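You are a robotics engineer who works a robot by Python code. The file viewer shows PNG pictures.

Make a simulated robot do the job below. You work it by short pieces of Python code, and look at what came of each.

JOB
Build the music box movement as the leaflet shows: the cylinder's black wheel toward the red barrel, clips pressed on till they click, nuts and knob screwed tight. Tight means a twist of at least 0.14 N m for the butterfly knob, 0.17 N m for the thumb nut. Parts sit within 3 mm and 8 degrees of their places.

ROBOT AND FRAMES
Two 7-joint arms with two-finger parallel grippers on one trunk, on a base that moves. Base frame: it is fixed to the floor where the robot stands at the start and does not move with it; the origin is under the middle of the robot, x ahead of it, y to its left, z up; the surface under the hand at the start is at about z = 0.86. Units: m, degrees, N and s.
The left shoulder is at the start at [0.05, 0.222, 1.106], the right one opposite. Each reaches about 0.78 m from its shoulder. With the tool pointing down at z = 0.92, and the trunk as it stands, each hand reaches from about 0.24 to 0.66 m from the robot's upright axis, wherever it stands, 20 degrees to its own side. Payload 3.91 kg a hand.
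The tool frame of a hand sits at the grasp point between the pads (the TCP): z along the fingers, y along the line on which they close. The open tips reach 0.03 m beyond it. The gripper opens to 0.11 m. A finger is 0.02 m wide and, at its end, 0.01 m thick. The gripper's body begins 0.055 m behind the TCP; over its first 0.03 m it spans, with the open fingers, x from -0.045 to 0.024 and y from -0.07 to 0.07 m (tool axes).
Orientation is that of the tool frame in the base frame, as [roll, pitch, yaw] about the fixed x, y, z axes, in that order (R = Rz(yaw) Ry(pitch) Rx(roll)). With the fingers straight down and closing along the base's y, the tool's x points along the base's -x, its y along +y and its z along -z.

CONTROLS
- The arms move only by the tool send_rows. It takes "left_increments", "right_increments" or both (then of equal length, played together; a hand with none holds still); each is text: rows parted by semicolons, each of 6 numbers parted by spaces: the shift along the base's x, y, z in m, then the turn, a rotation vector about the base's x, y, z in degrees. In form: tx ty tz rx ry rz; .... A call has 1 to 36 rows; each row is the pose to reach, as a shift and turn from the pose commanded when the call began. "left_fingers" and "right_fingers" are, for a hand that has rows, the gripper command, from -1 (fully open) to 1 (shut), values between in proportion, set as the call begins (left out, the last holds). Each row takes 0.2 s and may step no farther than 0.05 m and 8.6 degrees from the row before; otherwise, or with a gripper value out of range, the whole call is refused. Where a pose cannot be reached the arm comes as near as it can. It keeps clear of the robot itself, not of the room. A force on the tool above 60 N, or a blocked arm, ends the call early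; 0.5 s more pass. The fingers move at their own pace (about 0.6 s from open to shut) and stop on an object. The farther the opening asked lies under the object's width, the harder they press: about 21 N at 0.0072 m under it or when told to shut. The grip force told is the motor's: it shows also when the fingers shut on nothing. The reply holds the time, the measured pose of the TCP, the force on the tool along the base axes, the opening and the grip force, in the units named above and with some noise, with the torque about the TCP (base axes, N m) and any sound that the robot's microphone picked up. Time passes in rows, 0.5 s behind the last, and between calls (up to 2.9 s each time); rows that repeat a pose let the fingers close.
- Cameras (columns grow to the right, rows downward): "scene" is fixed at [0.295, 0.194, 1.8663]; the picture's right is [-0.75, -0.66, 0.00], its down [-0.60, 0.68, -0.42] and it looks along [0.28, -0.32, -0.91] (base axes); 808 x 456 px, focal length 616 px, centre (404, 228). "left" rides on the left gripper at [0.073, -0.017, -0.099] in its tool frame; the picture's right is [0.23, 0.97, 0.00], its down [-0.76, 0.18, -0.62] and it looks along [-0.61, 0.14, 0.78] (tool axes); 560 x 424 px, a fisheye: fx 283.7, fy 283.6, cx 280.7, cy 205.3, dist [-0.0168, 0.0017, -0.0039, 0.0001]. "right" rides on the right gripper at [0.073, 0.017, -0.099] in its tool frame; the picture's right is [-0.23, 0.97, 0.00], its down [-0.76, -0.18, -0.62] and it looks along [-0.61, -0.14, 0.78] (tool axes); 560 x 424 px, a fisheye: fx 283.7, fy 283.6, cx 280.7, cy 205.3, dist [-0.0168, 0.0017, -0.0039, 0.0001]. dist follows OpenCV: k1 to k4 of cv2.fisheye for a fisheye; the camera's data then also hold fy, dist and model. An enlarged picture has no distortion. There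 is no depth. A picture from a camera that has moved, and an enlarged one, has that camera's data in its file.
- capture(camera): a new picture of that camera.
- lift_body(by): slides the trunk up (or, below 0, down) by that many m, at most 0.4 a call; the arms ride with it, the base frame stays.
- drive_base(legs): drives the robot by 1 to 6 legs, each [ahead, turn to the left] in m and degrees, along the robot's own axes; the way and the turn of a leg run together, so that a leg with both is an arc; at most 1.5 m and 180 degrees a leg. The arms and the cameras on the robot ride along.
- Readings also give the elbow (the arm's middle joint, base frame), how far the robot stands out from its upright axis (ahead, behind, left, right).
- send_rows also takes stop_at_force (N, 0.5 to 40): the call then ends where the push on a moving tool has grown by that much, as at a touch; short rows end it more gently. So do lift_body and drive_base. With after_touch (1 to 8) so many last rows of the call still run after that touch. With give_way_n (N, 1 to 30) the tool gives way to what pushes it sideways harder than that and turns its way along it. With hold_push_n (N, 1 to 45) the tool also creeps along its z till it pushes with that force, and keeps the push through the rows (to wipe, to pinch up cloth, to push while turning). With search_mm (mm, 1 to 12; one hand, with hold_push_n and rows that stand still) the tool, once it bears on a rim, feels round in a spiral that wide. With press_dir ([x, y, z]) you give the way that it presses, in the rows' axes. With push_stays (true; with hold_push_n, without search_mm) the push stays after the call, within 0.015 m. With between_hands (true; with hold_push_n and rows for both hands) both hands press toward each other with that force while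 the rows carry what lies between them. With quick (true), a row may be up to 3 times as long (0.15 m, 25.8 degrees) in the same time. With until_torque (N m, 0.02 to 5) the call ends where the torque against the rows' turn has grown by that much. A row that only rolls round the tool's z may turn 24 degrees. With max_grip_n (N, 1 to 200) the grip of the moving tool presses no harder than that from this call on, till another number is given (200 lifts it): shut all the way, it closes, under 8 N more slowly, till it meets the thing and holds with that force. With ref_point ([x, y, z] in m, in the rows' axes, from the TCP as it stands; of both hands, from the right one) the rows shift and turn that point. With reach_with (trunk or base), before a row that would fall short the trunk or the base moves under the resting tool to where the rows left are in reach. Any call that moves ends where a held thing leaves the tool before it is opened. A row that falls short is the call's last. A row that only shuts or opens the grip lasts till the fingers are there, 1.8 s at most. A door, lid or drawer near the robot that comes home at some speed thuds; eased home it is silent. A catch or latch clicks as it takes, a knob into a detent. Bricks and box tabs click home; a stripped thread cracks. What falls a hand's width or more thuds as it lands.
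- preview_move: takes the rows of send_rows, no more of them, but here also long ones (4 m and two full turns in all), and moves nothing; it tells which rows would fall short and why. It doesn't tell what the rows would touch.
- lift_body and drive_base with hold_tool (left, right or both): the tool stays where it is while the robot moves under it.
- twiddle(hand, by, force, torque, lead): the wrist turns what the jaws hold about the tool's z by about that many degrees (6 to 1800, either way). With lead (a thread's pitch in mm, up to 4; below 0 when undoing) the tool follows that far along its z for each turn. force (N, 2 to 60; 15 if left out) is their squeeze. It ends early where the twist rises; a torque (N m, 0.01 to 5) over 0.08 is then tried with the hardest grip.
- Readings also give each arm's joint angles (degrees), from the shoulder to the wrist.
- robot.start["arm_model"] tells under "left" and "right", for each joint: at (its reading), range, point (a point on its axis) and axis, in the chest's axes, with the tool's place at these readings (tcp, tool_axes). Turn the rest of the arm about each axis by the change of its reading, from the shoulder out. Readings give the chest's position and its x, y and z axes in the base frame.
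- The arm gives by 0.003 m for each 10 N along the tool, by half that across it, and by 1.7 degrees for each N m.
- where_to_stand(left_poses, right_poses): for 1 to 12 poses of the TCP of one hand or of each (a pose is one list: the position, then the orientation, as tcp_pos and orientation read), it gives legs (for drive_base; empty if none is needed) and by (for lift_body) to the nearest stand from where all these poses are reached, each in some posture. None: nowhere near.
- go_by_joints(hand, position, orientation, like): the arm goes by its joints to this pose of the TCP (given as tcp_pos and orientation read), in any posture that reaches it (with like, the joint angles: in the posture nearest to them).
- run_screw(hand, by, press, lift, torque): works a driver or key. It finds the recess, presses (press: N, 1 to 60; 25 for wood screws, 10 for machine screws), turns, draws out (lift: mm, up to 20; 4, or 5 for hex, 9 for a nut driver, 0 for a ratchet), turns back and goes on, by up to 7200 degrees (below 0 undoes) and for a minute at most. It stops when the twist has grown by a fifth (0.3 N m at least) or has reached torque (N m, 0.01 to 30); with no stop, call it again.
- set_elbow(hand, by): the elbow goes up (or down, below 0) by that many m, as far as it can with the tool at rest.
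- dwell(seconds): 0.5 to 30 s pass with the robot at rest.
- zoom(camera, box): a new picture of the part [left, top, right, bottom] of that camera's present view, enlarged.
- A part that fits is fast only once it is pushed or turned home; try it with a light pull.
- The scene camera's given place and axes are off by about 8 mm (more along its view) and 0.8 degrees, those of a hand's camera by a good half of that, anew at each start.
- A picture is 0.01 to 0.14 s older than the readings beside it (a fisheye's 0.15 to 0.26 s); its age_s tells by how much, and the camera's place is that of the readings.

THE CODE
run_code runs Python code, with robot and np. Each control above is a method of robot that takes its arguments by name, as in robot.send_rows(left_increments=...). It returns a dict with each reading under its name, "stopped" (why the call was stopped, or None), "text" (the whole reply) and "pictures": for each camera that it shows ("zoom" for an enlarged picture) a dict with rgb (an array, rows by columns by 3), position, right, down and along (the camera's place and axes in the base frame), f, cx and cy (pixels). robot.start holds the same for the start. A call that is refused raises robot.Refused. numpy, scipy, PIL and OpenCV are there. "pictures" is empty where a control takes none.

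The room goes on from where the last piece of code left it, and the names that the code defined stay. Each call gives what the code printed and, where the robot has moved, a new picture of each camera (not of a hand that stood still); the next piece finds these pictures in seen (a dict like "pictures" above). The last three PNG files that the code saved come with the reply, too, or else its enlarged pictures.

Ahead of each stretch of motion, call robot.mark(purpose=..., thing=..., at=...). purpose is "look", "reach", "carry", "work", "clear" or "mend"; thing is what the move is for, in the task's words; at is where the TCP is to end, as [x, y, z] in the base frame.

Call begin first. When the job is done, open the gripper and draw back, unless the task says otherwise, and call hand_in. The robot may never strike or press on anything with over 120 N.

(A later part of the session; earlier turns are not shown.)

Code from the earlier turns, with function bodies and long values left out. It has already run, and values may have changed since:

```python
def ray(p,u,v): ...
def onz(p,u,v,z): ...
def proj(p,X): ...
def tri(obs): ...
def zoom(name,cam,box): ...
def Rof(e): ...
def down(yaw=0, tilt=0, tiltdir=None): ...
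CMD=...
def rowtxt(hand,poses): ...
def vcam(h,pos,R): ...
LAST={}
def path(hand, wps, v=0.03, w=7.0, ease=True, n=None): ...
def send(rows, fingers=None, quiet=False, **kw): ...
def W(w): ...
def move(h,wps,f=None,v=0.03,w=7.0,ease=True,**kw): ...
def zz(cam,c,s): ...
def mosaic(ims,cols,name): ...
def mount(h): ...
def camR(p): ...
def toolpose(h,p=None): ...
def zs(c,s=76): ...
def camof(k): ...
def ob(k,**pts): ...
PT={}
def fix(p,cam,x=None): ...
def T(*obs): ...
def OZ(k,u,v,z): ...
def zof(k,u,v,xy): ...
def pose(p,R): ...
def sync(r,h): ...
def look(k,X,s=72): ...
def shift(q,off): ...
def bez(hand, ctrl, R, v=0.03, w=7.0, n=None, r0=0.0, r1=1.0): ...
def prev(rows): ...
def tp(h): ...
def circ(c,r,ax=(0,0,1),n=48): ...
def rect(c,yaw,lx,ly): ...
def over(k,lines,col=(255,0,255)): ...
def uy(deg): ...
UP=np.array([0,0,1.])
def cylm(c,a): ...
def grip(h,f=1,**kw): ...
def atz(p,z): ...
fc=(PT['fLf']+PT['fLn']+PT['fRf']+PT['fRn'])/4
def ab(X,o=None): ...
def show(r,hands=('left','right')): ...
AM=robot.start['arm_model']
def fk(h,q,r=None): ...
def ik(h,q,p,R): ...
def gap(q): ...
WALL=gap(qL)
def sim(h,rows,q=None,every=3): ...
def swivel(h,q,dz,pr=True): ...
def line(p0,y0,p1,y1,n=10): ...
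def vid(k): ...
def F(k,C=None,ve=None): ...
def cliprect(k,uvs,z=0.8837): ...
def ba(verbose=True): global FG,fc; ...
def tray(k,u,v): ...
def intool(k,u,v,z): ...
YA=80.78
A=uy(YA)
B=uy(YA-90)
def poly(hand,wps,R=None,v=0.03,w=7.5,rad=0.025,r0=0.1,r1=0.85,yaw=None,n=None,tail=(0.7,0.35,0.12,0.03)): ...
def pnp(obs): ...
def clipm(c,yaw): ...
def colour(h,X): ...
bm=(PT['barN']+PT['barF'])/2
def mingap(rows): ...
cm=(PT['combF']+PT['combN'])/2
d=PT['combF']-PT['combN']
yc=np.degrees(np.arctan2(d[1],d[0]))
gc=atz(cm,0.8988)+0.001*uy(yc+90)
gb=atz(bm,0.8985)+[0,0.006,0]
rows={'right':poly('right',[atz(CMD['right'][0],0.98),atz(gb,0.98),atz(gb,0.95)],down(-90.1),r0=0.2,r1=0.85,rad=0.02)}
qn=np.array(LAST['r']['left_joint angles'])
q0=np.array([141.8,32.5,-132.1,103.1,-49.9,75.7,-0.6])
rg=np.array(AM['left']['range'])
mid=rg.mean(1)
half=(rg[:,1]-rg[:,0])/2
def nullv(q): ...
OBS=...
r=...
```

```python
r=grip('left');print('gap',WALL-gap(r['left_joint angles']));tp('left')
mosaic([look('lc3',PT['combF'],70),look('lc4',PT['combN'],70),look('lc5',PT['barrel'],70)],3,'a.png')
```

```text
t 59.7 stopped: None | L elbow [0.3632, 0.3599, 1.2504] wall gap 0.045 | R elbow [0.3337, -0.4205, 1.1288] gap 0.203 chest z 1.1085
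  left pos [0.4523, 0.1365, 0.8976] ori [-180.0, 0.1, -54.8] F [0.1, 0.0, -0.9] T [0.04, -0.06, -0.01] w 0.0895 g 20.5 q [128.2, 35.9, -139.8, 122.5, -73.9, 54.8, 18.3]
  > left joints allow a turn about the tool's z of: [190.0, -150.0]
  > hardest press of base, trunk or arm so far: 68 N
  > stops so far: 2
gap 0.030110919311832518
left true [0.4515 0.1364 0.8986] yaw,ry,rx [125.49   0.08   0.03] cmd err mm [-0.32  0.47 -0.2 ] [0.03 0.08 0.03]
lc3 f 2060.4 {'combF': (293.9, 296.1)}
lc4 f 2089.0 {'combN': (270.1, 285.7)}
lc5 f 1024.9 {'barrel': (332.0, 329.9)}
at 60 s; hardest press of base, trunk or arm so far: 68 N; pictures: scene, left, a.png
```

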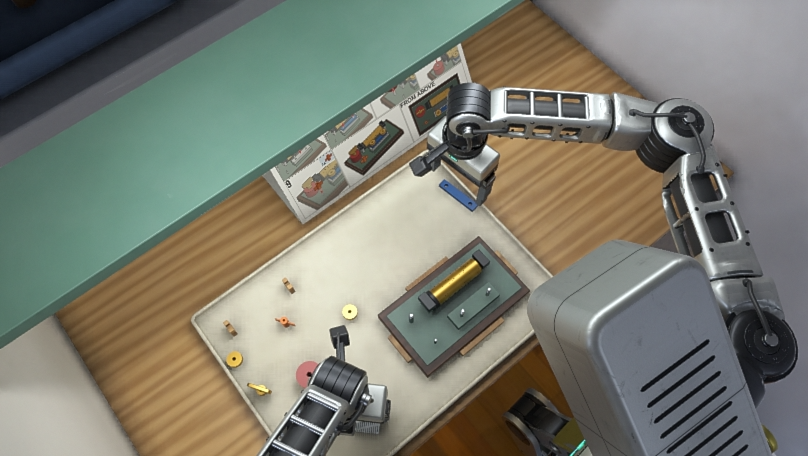

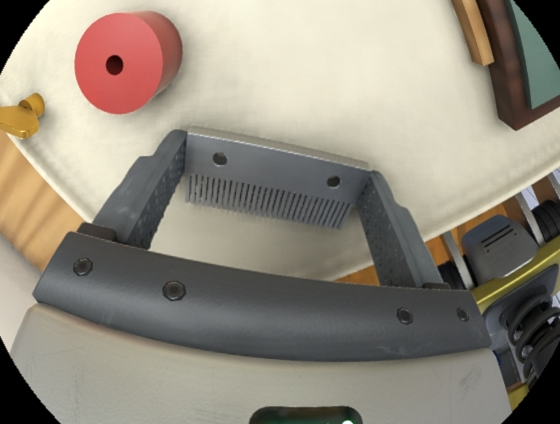

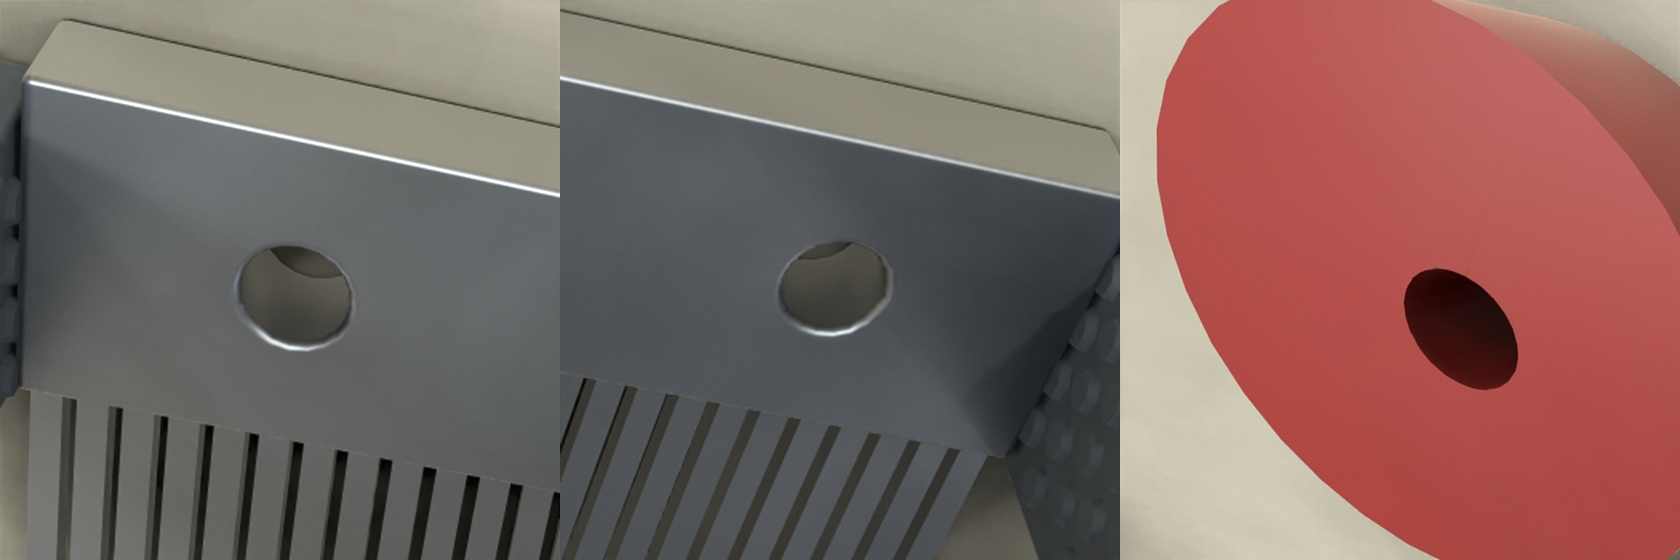

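```python
for z in [0.019,0.020,0.021]:
    h1=intool('lc3',294.5,297,z);h2=intool('lc4',276,288,z);print(z,h1,h2,np.linalg.norm(h1-h2))
print('hole dia',np.linalg.norm(intool('lc3',238,285,0.02)-intool('lc3',352,308,0.02)))
hc=(intool('lc3',294.5,297,0.0198)+intool('lc4',276,288,0.0198))/2
sm=(PT['studL']+PT['studR'])/2;d=PT['studL']-PT['studR'];print(sm,np.degrees(np.arctan2(d[1],d[0])))
R=down(YA-90);tgt=atz(sm-R.apply(hc),0.967);p=CMD['left'][0]
rows={'left':poly('left',[p+[0,-0.005,0.025],[0.447,0.06,0.978],atz(tgt,0.978),tgt],R,r0=0.06,r1=0.94,rad=0.03,w=8)}
print(len(rows['left']));assert mingap(rows['left'])>0.02;prev(rows)
robot.mark(purpose='carry',thing='comb',at=list(atz(tgt,0.934)))
r=send(rows);t,R=tp('left');print(ab(t+R.apply(hc)),ab(sm))
mosaic([look('ld1',PT['studR'],80),look('ld2',PT['studL'],80),look('ld3',PT['pin'],60),look('rd1',PT['studR'],50)],2,'a.png');mosaic([look('sN',sm,80)],1,'b.png')
```

```text
0.019 [ 0.002  -0.0278  0.019 ] [0.0019 0.0281 0.019 ] 0.055961666367030434
0.02 [ 0.0014 -0.028   0.02  ] [0.0013 0.0285 0.02  ] 0.05645142770076976
0.021 [ 0.0008 -0.0281  0.021 ] [0.0007 0.0289 0.021 ] 0.05694118903450908
hole dia 0.007158804378077715
[ 0.4142 -0.1136  0.9328] 80.85667398282146
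23
min wall gap 0.031 q min [ 113.   -1. -139.   94.  -73.   55.  -95.] max [ 130.   36. -103.  123.  -63.   76.   18.]
every row is in reach
t 64.8 stopped: None | L elbow [0.425, 0.1708, 1.2023] wall gap 0.221 | R elbow [0.3309, -0.4229, 1.1308] gap 0.201 chest z 1.1089
  left pos [0.4139, -0.1149, 0.9677] ori [179.9, 0.2, 170.8] F [-0.3, -0.8, -0.9] T [-0.05, 0.08, 0.01] w 0.0896 g 21.0 q [108.9, 0.3, -99.4, 94.3, -71.7, 79.9, -93.3]
  > left joints allow a turn about the tool's z of: [80.0, -290.0]
  > hardest press of base, trunk or arm so far: 68 N
  > stops so far: 2
left true [ 0.4142 -0.1156  0.9666] yaw,ry,rx [-9.07 -0.06  0.12] cmd err mm [-1.38 -1.51 -0.41] [ 0.12 -0.06  0.15]
[ -3.62 -50.13 946.79] [ -1.95 -49.02 932.77]
ld1 f 1800.9 {'studR': (296.6, 294.6)}
ld2 f 1845.2 {'studL': (263.3, 290.3)}
ld3 f 1975.6 {'pin': (258.7, 295.2)}
rd1 f 337.2 {'fRf': (322.0, 521.3), 'fRn': (279.3, 525.2)}
sN f 3506.6 {'arbor': (36.2, 313.9), 'fLf': (108.3, 222.1), 'fLn': (141.8, 260.5), 'fRn': (448.1, 16.0), 'gNR': (663.2, 157.2), 'pin': (174.9, 455.4), 'studL': (329.2, 288.4), 'studR': (478.5, 166.6)}
at 65 s; hardest press of base, trunk or arm so far: 68 N; pictures: scene, left, a.png, b.png
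```

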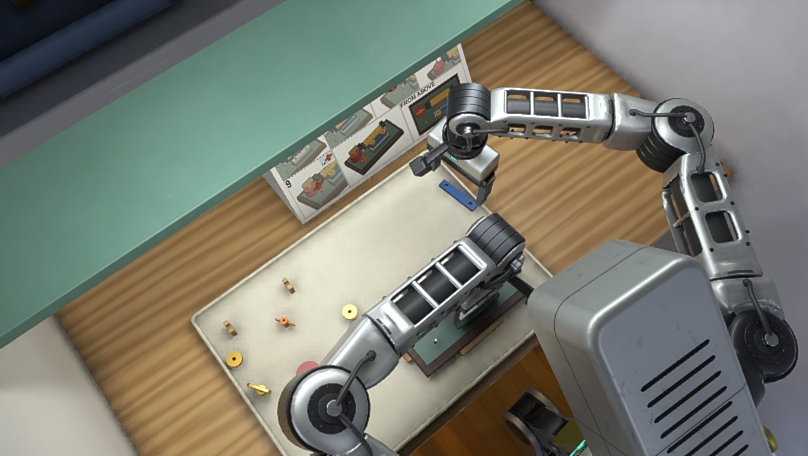

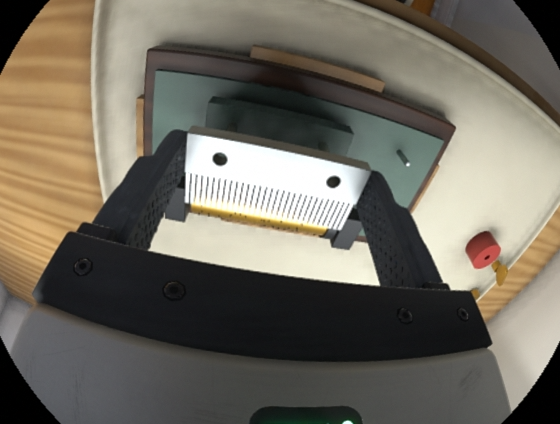

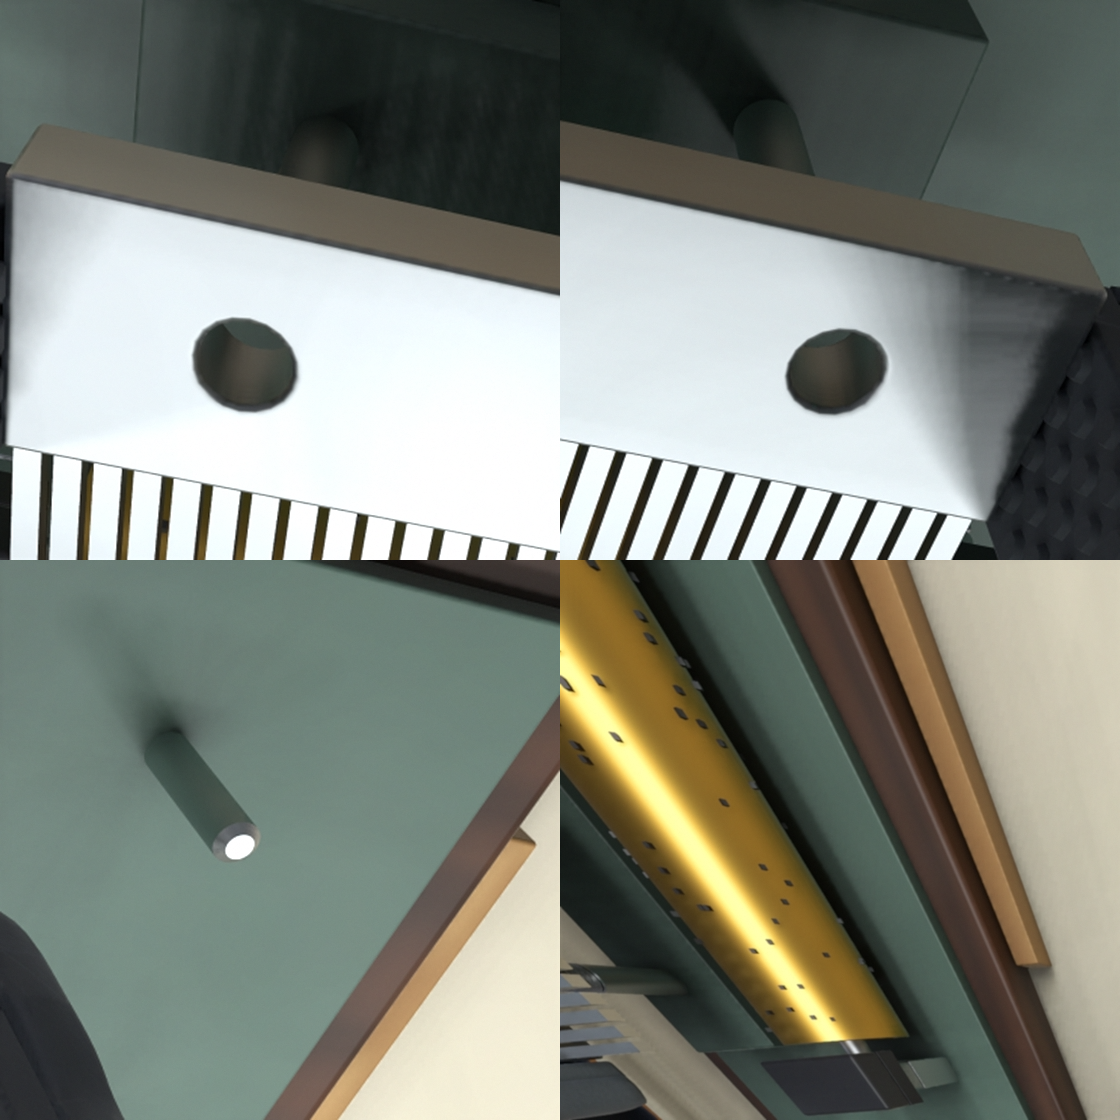

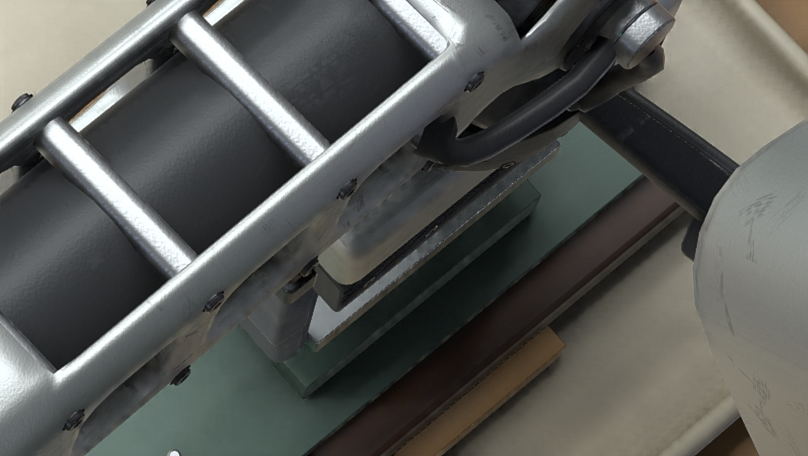

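```python
mosaic([look('ld4',PT['gNR'],56),look('ld5',PT['gNL'],56),look('ld6',PT['barrel'],50)],3,'a.png')
print(intool('ld1',245.5,364.5,0.019),intool('ld2',276.5,371.5,0.019))
```

```text
ld4 f 1708.7 {'gNR': (312.0, 310.4)}
ld5 f 1689.4 {'gNL': (245.5, 303.1)}
ld6 f 1484.8 {'barrel': (248.9, 264.5), 'nut2': (161.7, 537.8)}
[ 0.002  -0.0277  0.019 ] [0.002 0.028 0.019]
at 65 s; hardest press of base, trunk or arm so far: 68 N; pictures: a.png
```

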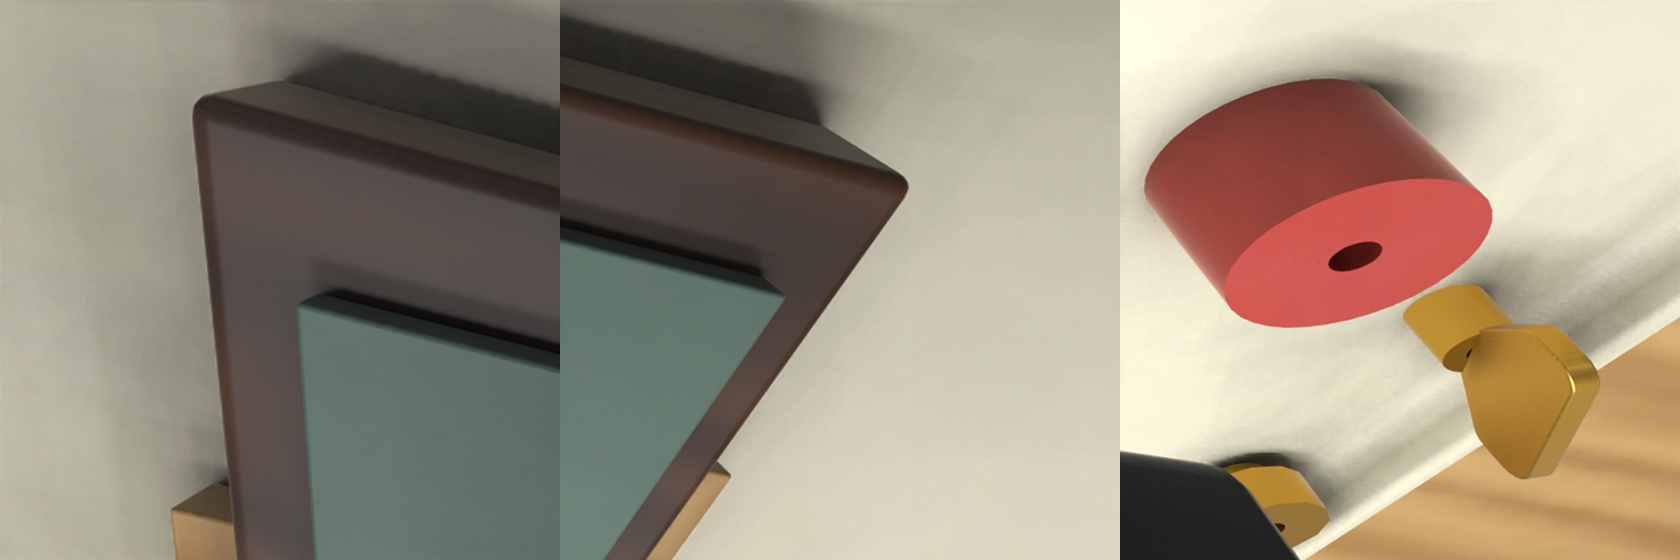

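```python
od=[('ld3','pin',238,287),('ld4','gNR',298,307),('ld5','gNL',224,295),('ld6','barrel',235.5,256.5)]
OBS+=od;ba(False)
t,R=pnp(od);H=[np.array([0.002,-0.0277,0.019]),np.array([0.002,0.0281,0.019])]
print([ab(t+R.apply(h)) for h in H],ab(PT['studR']),ab(PT['studL']));print(t,CMD['left'][0],(R*down(0).inv()).as_euler('zyx',degrees=True))
```

```text
scene [ 6.05 -9.71  0.3 ] [-0.57 -0.34 -0.02] sd [2.35 2.44 1.6 ]
left [0.89 0.04 4.74] [ 0.08  0.36 -0.18] sd [0.25 0.71 0.88]
right [2.36 1.53 4.2 ] [0.21 0.16 0.2 ] sd [0.26 0.7  0.87]
FG [0.0096 0.0556 0.0268] rms 0.64 worst [(('lfa', 'fLn'), 1.9), (('sD', 'fRn'), 1.8), (('sD', 'fRf'), 1.4), (('lT', 'fRn'), 1.4), (('sD', 'studR'), 1.3)]
dists [55.84, 56.05, 55.89, 116.23, 14.54]
pnp shift mm [0.05 1.2  0.82] [ 0.08 -0.03 -0.03] res [0.2 0.1 0.1 0.1]
[array([-30.12, -50.68, 948.31]), array([ 25.68, -50.8 , 948.51])] [-29.85 -48.98 932.75] [ 25.99 -49.05 932.7 ]
[ 0.4143 -0.1144  0.9674] [ 0.4156 -0.1141  0.967 ] [-9.0989 -0.09    0.1936]
at 65 s; hardest press of base, trunk or arm so far: 68 N; pictures: none, as the robot has not moved
```

```python
CMD['left']=[t,R];R=down(-9.18);p=t+0.0003*A+0.0017*B
rows=[(atz(p,z),R) for z in [0.966,0.963,0.959,0.954,0.949,0.944,0.940,0.937,0.935,0.9335,0.932,0.931]]
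r=send({'left':rows},stop_at_force=4);t,R=tp('left');print([ab(t+R.apply(h)) for h in H])
mosaic([look('le1',PT['studR']-0.012*UP,90),look('le2',PT['studL']-0.012*UP,90)],2,'a.png')
```

```text
t 67.7 stopped: stopped in row 12 (left hand): the force on the tool changed by as much as was asked; the commanded pose now lies on the row's line, as far along as the tool got | L elbow [0.4278, 0.1635, 1.1859] wall gap 0.228 | R elbow [0.3314, -0.4195, 1.1299] gap 0.204 chest z 1.1082
  left pos [0.416, -0.1148, 0.933] ori [-179.9, 0.1, 170.3] F [-0.2, 0.9, 0.8] T [-0.07, 0.0, 0.01] w 0.0896 g 22.0 q [106.6, -0.4, -103.0, 94.8, -74.2, 76.1, -93.2]
  > left joints allow a turn about the tool's z of: [80.0, -290.0]
  > hardest press of base, trunk or arm so far: 68 N
  > stops so far: 2
  > stopped in row 12 (left hand): the force on the tool changed by as much as was asked; the commanded pose now lies on the row's line, as far along as the tool got
left true [ 0.417  -0.115   0.9356] yaw,ry,rx [-9.51 -0.1   0.06] cmd err mm [0. 0. 0.] [0. 0. 0.]
[array([-30.38, -48.04, 916.6 ]), array([ 25.42, -47.75, 916.67])]
le1 f 1593.1 {'studR': (271.8, 381.8)}
le2 f 1641.0 {'studL': (291.7, 377.2)}
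at 68 s; hardest press of base, trunk or arm so far: 68 N; pictures: scene, left, a.png
```

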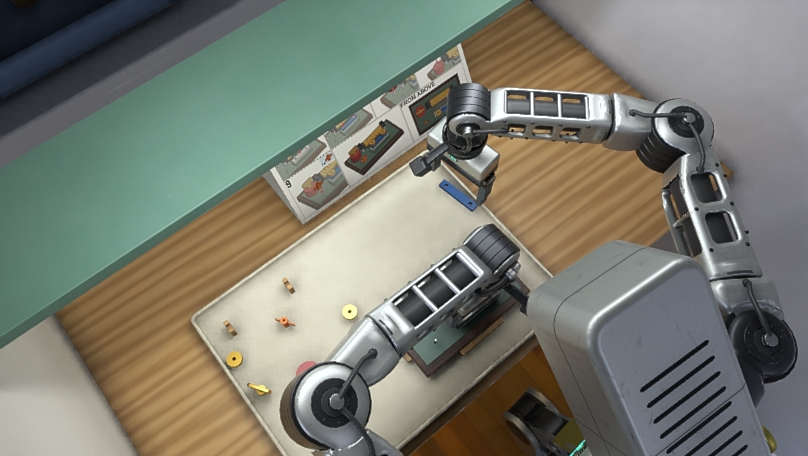

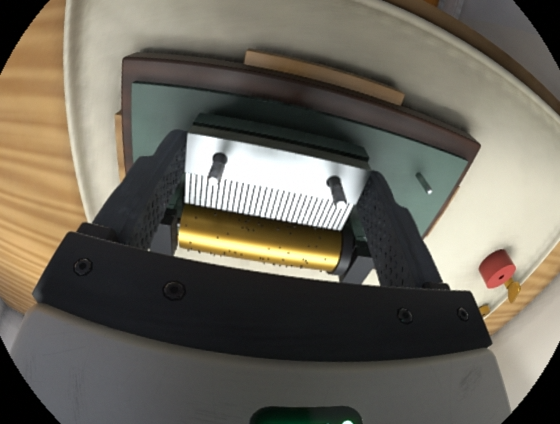

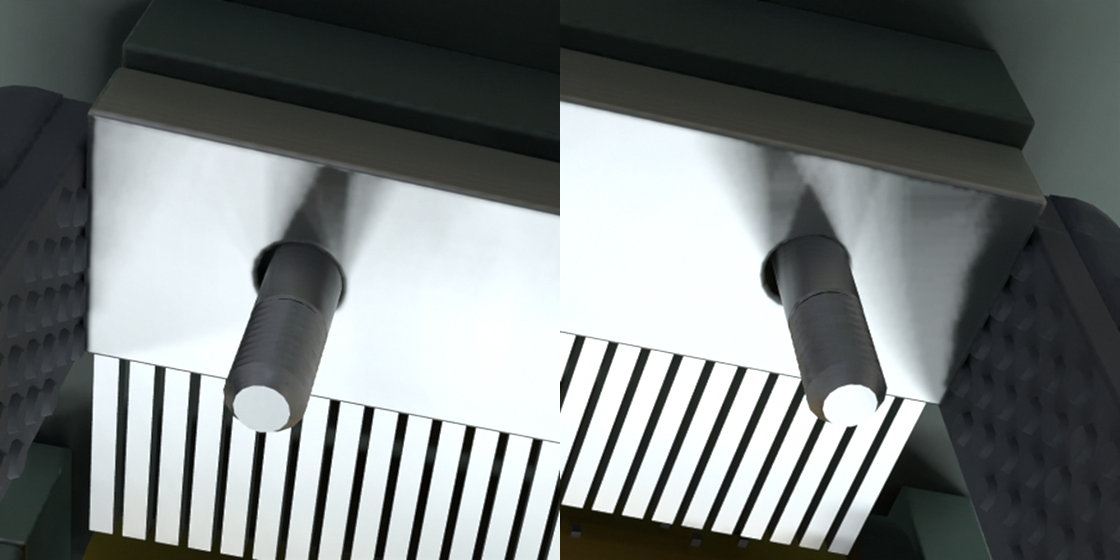

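```python
oe=[('le1','studR',261.5,409),('le2','studL',289,405)];t,R=pnp(oe);print(t,[ab(t+R.apply(h)) for h in H]);CMD['left']=[t-0.0005*UP,R]
def flats(k,n,uvs):
    X=np.array([OZ(k,*uv,PT[n][2]) for uv in uvs])-PT[n];a=np.degrees(np.arctan2(X[:,1],X[:,0]));v=np.degrees(np.angle(np.exp(1j*np.radians(a*12)).mean()))/12
    print(n,'R',np.hypot(X[:,0],X[:,1]).round(4),'vertex angles',(a%30).round(1),'flat normal',(v+15)%30);return (v+15)%30
f2=flats('la6','nut2',[(279,239),(250,256),(243,293),(319,402),(360,409),(388,392),(395,355)])
f1=flats('lL','nut1',[(269,124),(306,129),(325,163),(319,214),(211,327),(171,324),(151,292)])
y2=f2+30*round((81-f2)/30);y1=f1+30*round((-85-f1)/30);print(y2,y1)
g2=atz(PT['nut2'],0.9005)
rows={'left':poly('left',[atz(CMD['left'][0],0.985),atz(g2,0.975),atz(g2,0.93)],down(y2),r0=0.12,r1=0.85,rad=0.03)}
rows['right']=[tuple(CMD['right'])]*6+poly('right',[atz(gb,0.925),gb+0.003*UP],down(-90.1),v=0.015,tail=(0.6,0.3,0.1))
assert mingap(rows['left'])>0.02;prev(rows)
```

```text
pnp shift mm [-0.95  0.41 -2.19] [-0.  0.  0.] res [0.1 0.1]
[ 0.4161 -0.1146  0.9334] [array([-30.13, -49.03, 914.41]), array([ 25.67, -48.75, 914.48])]
nut2 R [0.0125 0.0125 0.0122 0.0124 0.0125 0.0126 0.0123] vertex angles [25.4 25.6 25.3 24.  27.1 28.4 29.3] flat normal 11.406911347603721
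nut1 R [0.0125 0.0124 0.0124 0.0123 0.0125 0.0132 0.0136] vertex angles [13.8 14.7 13.9 13.3 12.   8.9  8.3] flat normal 27.180014151886894
71.40691134760372 -92.8199858481131
min wall gap 0.037 q min [ 105.   -0. -116.   69.  -73.   77.  -96.] max [112.  36. -99.  97. -70.  84. -69.]
every row is in reach
at 68 s; hardest press of base, trunk or arm so far: 68 N; pictures: scene
```

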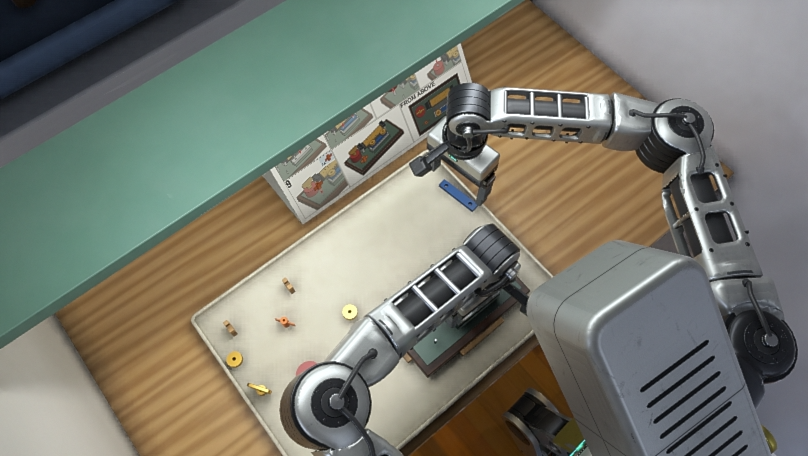

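```python
OBS+=oe
rows['left']=poly('left',[atz(CMD['left'][0],0.985),atz(g2,0.975),atz(g2,0.96)],down(y2),r0=0.12,r1=0.9,rad=0.03)
robot.mark(purpose='clear',thing='comb',at=list(atz(CMD['left'][0],0.98)))
r=grip('left',W(0.10),quiet=True)
robot.mark(purpose='reach',thing='blue bar',at=list(gb))
r=send(rows);print('gap',WALL-gap(r['left_joint angles']));tp('left');tp('right')
mosaic([look('rf1',PT['barN'],100),look('rf2',PT['barF'],100),look('lf2',PT['nut2'],80),look('lf3',PT['fan'],60)],2,'a.png');mosaic([look('sM',fc-0.02*B,90)],1,'b.png')
```

```text
t 72.2 stopped: None | L elbow [0.4034, 0.3491, 1.1776] wall gap 0.049 | R elbow [0.3339, -0.4196, 1.1069] gap 0.204 chest z 1.1081
  left pos [0.6501, 0.2065, 0.96] ori [-179.9, -0.3, -108.7] F [0.8, 1.2, -0.4] T [0.02, -0.04, -0.01] w 0.0997 g 0.0 q [107.5, 36.0, -113.1, 68.6, -72.0, 83.6, -74.9]
  right pos [0.5709, -0.2592, 0.9009] ori [-179.8, 0.1, 90.1] F [-0.2, -0.6, -0.7] T [-0.01, -0.03, 0.0] w 0.0921 g 0.0 q [90.5, 39.1, -93.8, 82.7, -89.0, 86.8, -51.6]
  > left joints allow a turn about the tool's z of: [100.0, -250.0]
  > right joints allow a turn about the tool's z of: [220.0, -120.0]
  > hardest press of base, trunk or arm so far: 68 N
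  > stops so far: 2
gap 0.03745617214510605
left true [0.6492 0.2071 0.962 ] yaw,ry,rx [71.42  0.03 -0.23] cmd err mm [0.38 1.76 2.  ] [-0.23  0.03  0.01]
right true [ 0.5691 -0.2588  0.9014] yaw,ry,rx [-90.04   0.18   0.13] cmd err mm [-1.35 -0.21 -0.11] [0.13 0.18 0.06]
rf1 f 1479.3 {'barN': (295.0, 284.9)}
rf2 f 1450.8 {'barF': (262.0, 293.9)}
lf2 f 1779.6 {'nut2': (281.7, 295.5)}
lf3 f 1656.9 {}
sM f 3122.4 {'arbor': (145.0, 355.2), 'fLf': (209.1, 273.4), 'fLn': (239.0, 307.6), 'fRf': (481.6, 57.9), 'fRn': (511.7, 90.0), 'gNR': (703.2, 215.6), 'studL': (405.8, 332.5), 'studR': (538.8, 224.1)}
at 72 s; hardest press of base, trunk or arm so far: 68 N; pictures: scene, right, left, a.png, b.png
```

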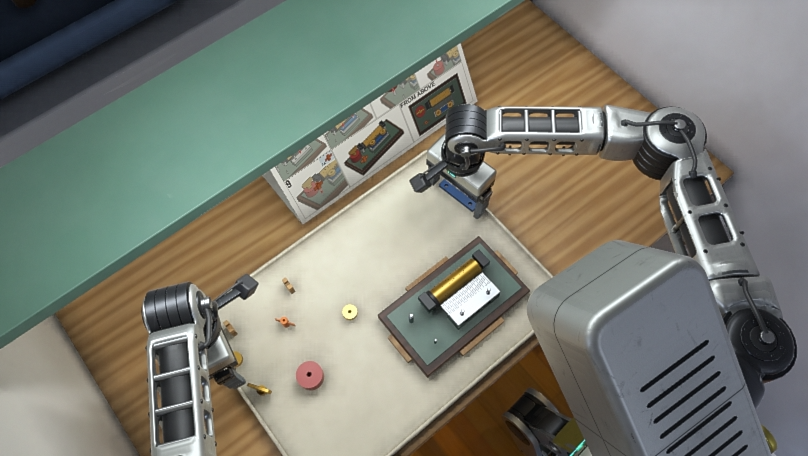

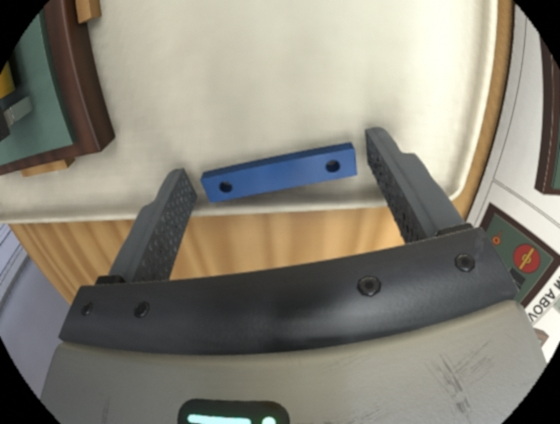

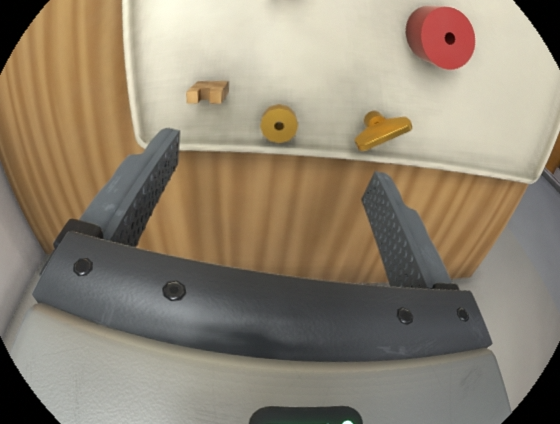

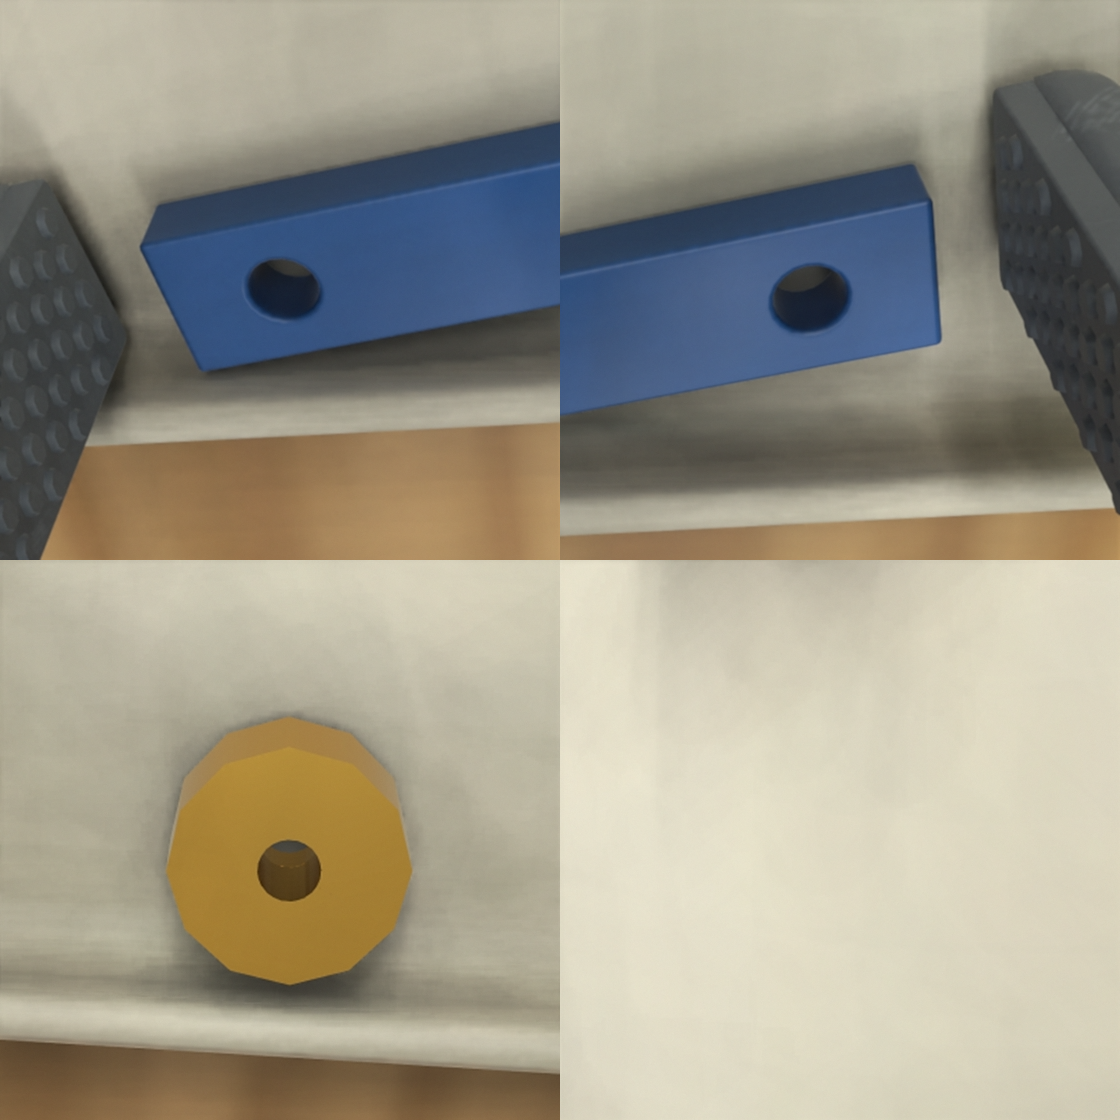

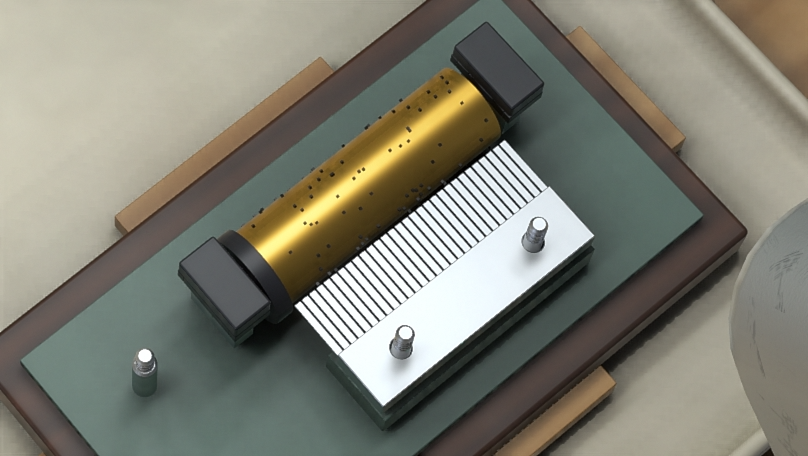

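```python
of=[('rf1','barN',283.5,289.5),('rf2','barF',250.5,298.5)];t,R=pnp(of);print(t,CMD['right'][0]);CMD['right']=[t,R];OBS+=of
mosaic([look('lf4',PT['barrel'],60),look('lf5',[0.588,0.2,0.895],80)],2,'b.png')
r=send({'right':[(gb,down(-90.1))]},quiet=True)
r=grip('right');tp('right')
mosaic([look('rg1',PT['barN'],80),look('rg2',PT['barF'],80)],2,'a.png')
```

```text
pnp shift mm [ 1.15  0.04 -0.36] [ 0. -0. -0.] res [0. 0.]
[ 0.5702 -0.2588  0.901 ] [ 0.5704 -0.2586  0.9015]
lf4 f 1045.4 {'barrel': (226.8, 332.1)}
lf5 f 1544.0 {}
t 73.8 stopped: None | L elbow [0.4034, 0.3491, 1.1776] wall gap 0.049 | R elbow [0.3342, -0.4231, 1.1051] gap 0.201 chest z 1.1081
  right pos [0.5693, -0.2583, 0.8987] ori [-179.8, 0.1, 90.1] F [0.0, -0.5, 0.2] T [-0.04, -0.03, 0.01] w 0.0788 g 20.9 q [90.2, 39.0, -93.9, 82.7, -89.2, 86.5, -51.5]
  > right joints allow a turn about the tool's z of: [220.0, -120.0]
  > hardest press of base, trunk or arm so far: 68 N
  > stops so far: 2
right true [ 0.5692 -0.2575  0.9001] yaw,ry,rx [-90.07   0.23   0.13] cmd err mm [-1.16  1.1   1.61] [0.13 0.23 0.03]
rg1 f 1868.1 {'barN': (292.9, 285.5)}
rg2 f 1833.9 {'barF': (262.5, 294.6)}
at 74 s; hardest press of base, trunk or arm so far: 68 N; pictures: scene, right, b.png, a.png
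```

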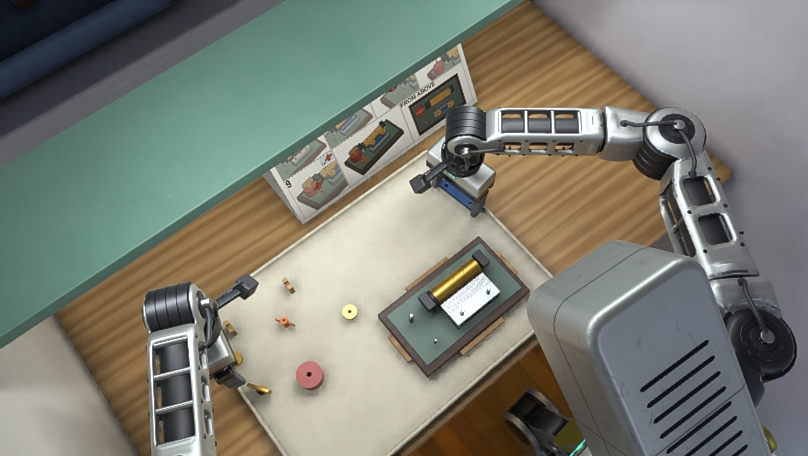

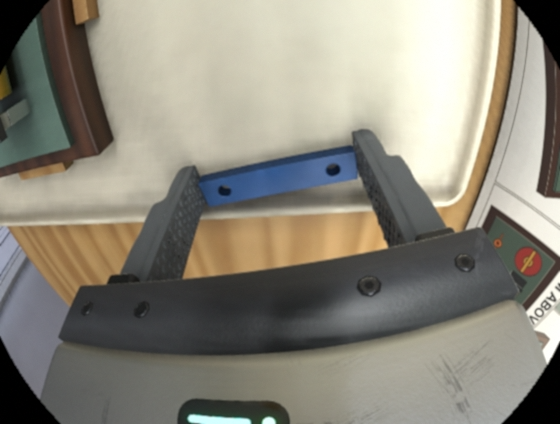

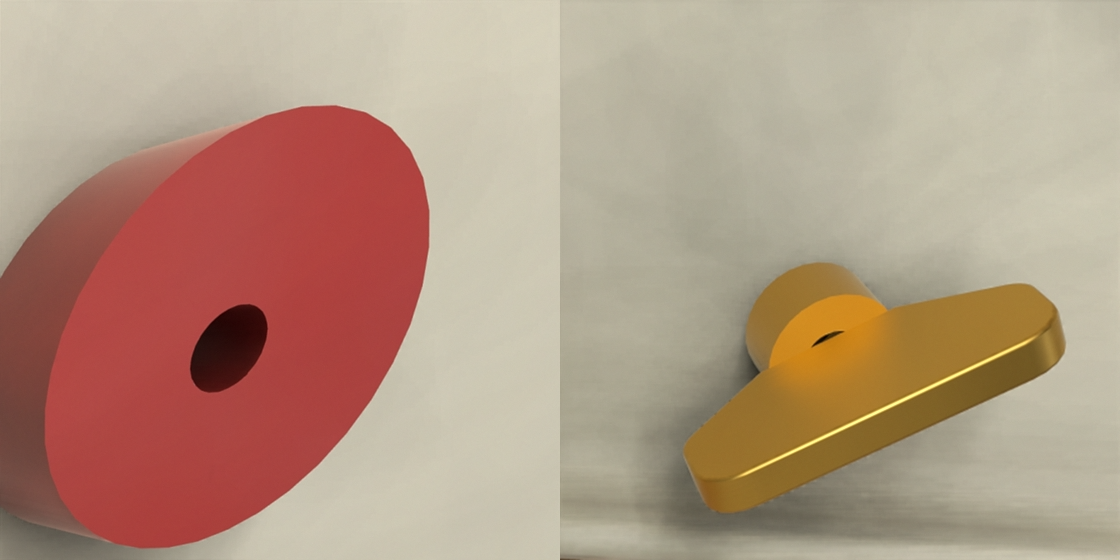

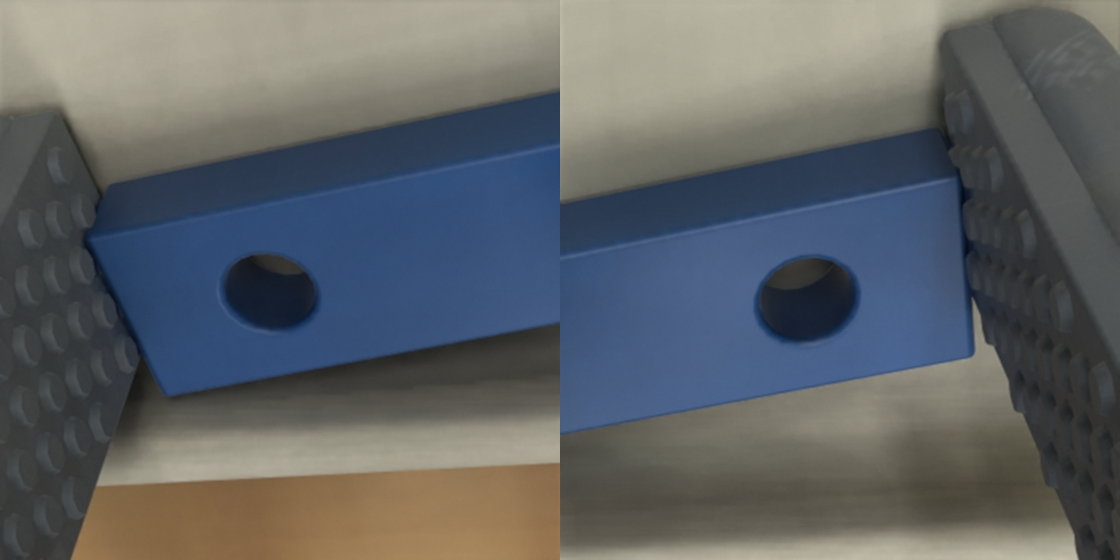

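```python
for z in [0.020,0.021,0.022]:
    h1=intool('rg1',269,292,z);h2=intool('rg2',247,300,z);print(z,h1,h2,np.linalg.norm(h1-h2))
hc=(intool('rg1',269,292,0.021)+intool('rg2',247,300,0.021))/2
sm=(PT['studL']+PT['studR'])/2
R=down(-9.18);tgt=atz(sm-R.apply(hc),0.967);p=CMD['right'][0]
rows={'right':poly('right',[p+[0,0.002,0.03],[0.52,-0.22,0.978],atz(tgt,0.978),tgt],R,r0=0.12,r1=0.9,rad=0.03)}
prev(rows)
robot.mark(purpose='carry',thing='blue bar',at=list(atz(tgt,0.943)))
r=send(rows);t,R=tp('right');print(ab(t+R.apply(hc)),ab(sm))
mosaic([look('rh1',PT['studR'],80),look('rh2',PT['studL'],80),look('rh3',PT['pin'],60),look('rh4',PT['gNR'],56),look('rh5',PT['gNL'],56),look('rh6',PT['barrel'],50)],3,'a.png')
```

```text
0.02 [-0.0058 -0.0279  0.02  ] [-0.006   0.0278  0.02  ] 0.05562981959513215
0.021 [-0.0064 -0.0283  0.021 ] [-0.0066  0.0278  0.021 ] 0.05610660255649127
0.022 [-0.007  -0.0287  0.022 ] [-0.0072  0.0279  0.022 ] 0.05658338551785037
every row is in reach
t 77.6 stopped: None | L elbow [0.4034, 0.3491, 1.1776] wall gap 0.049 | R elbow [0.351, -0.3955, 1.137] gap 0.231 chest z 1.1084
  right pos [0.4071, -0.1123, 0.9671] ori [179.9, -0.1, 170.8] F [0.3, -0.2, -0.5] T [-0.03, -0.01, 0.0] w 0.0788 g 20.9 q [96.1, 32.5, -86.2, 120.0, -81.8, 93.4, -88.1]
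  > right joints allow a turn about the tool's z of: [260.0, -80.0]
  > hardest press of base, trunk or arm so far: 68 N
  > stops so far: 2
right true [ 0.4071 -0.1113  0.9674] yaw,ry,rx [-9.19  0.2   0.12] cmd err mm [-0.63  1.22  0.4 ] [ 0.12  0.2  -0.01]
[ -0.8  -49.91 946.38] [ -1.93 -49.01 932.73]
rh1 f 1853.7 {'studR': (295.8, 287.2)}
rh2 f 1842.3 {'studL': (266.1, 297.0)}
rh3 f 1779.6 {'pin': (251.6, 300.7)}
rh4 f 2005.3 {'gNR': (305.7, 300.0)}
rh5 f 1423.3 {'gNL': (243.1, 314.2)}
rh6 f 1040.9 {'barrel': (406.8, 289.4), 'nut2': (474.1, 552.9)}
at 78 s; hardest press of base, trunk or arm so far: 68 N; pictures: scene, right, a.png
```

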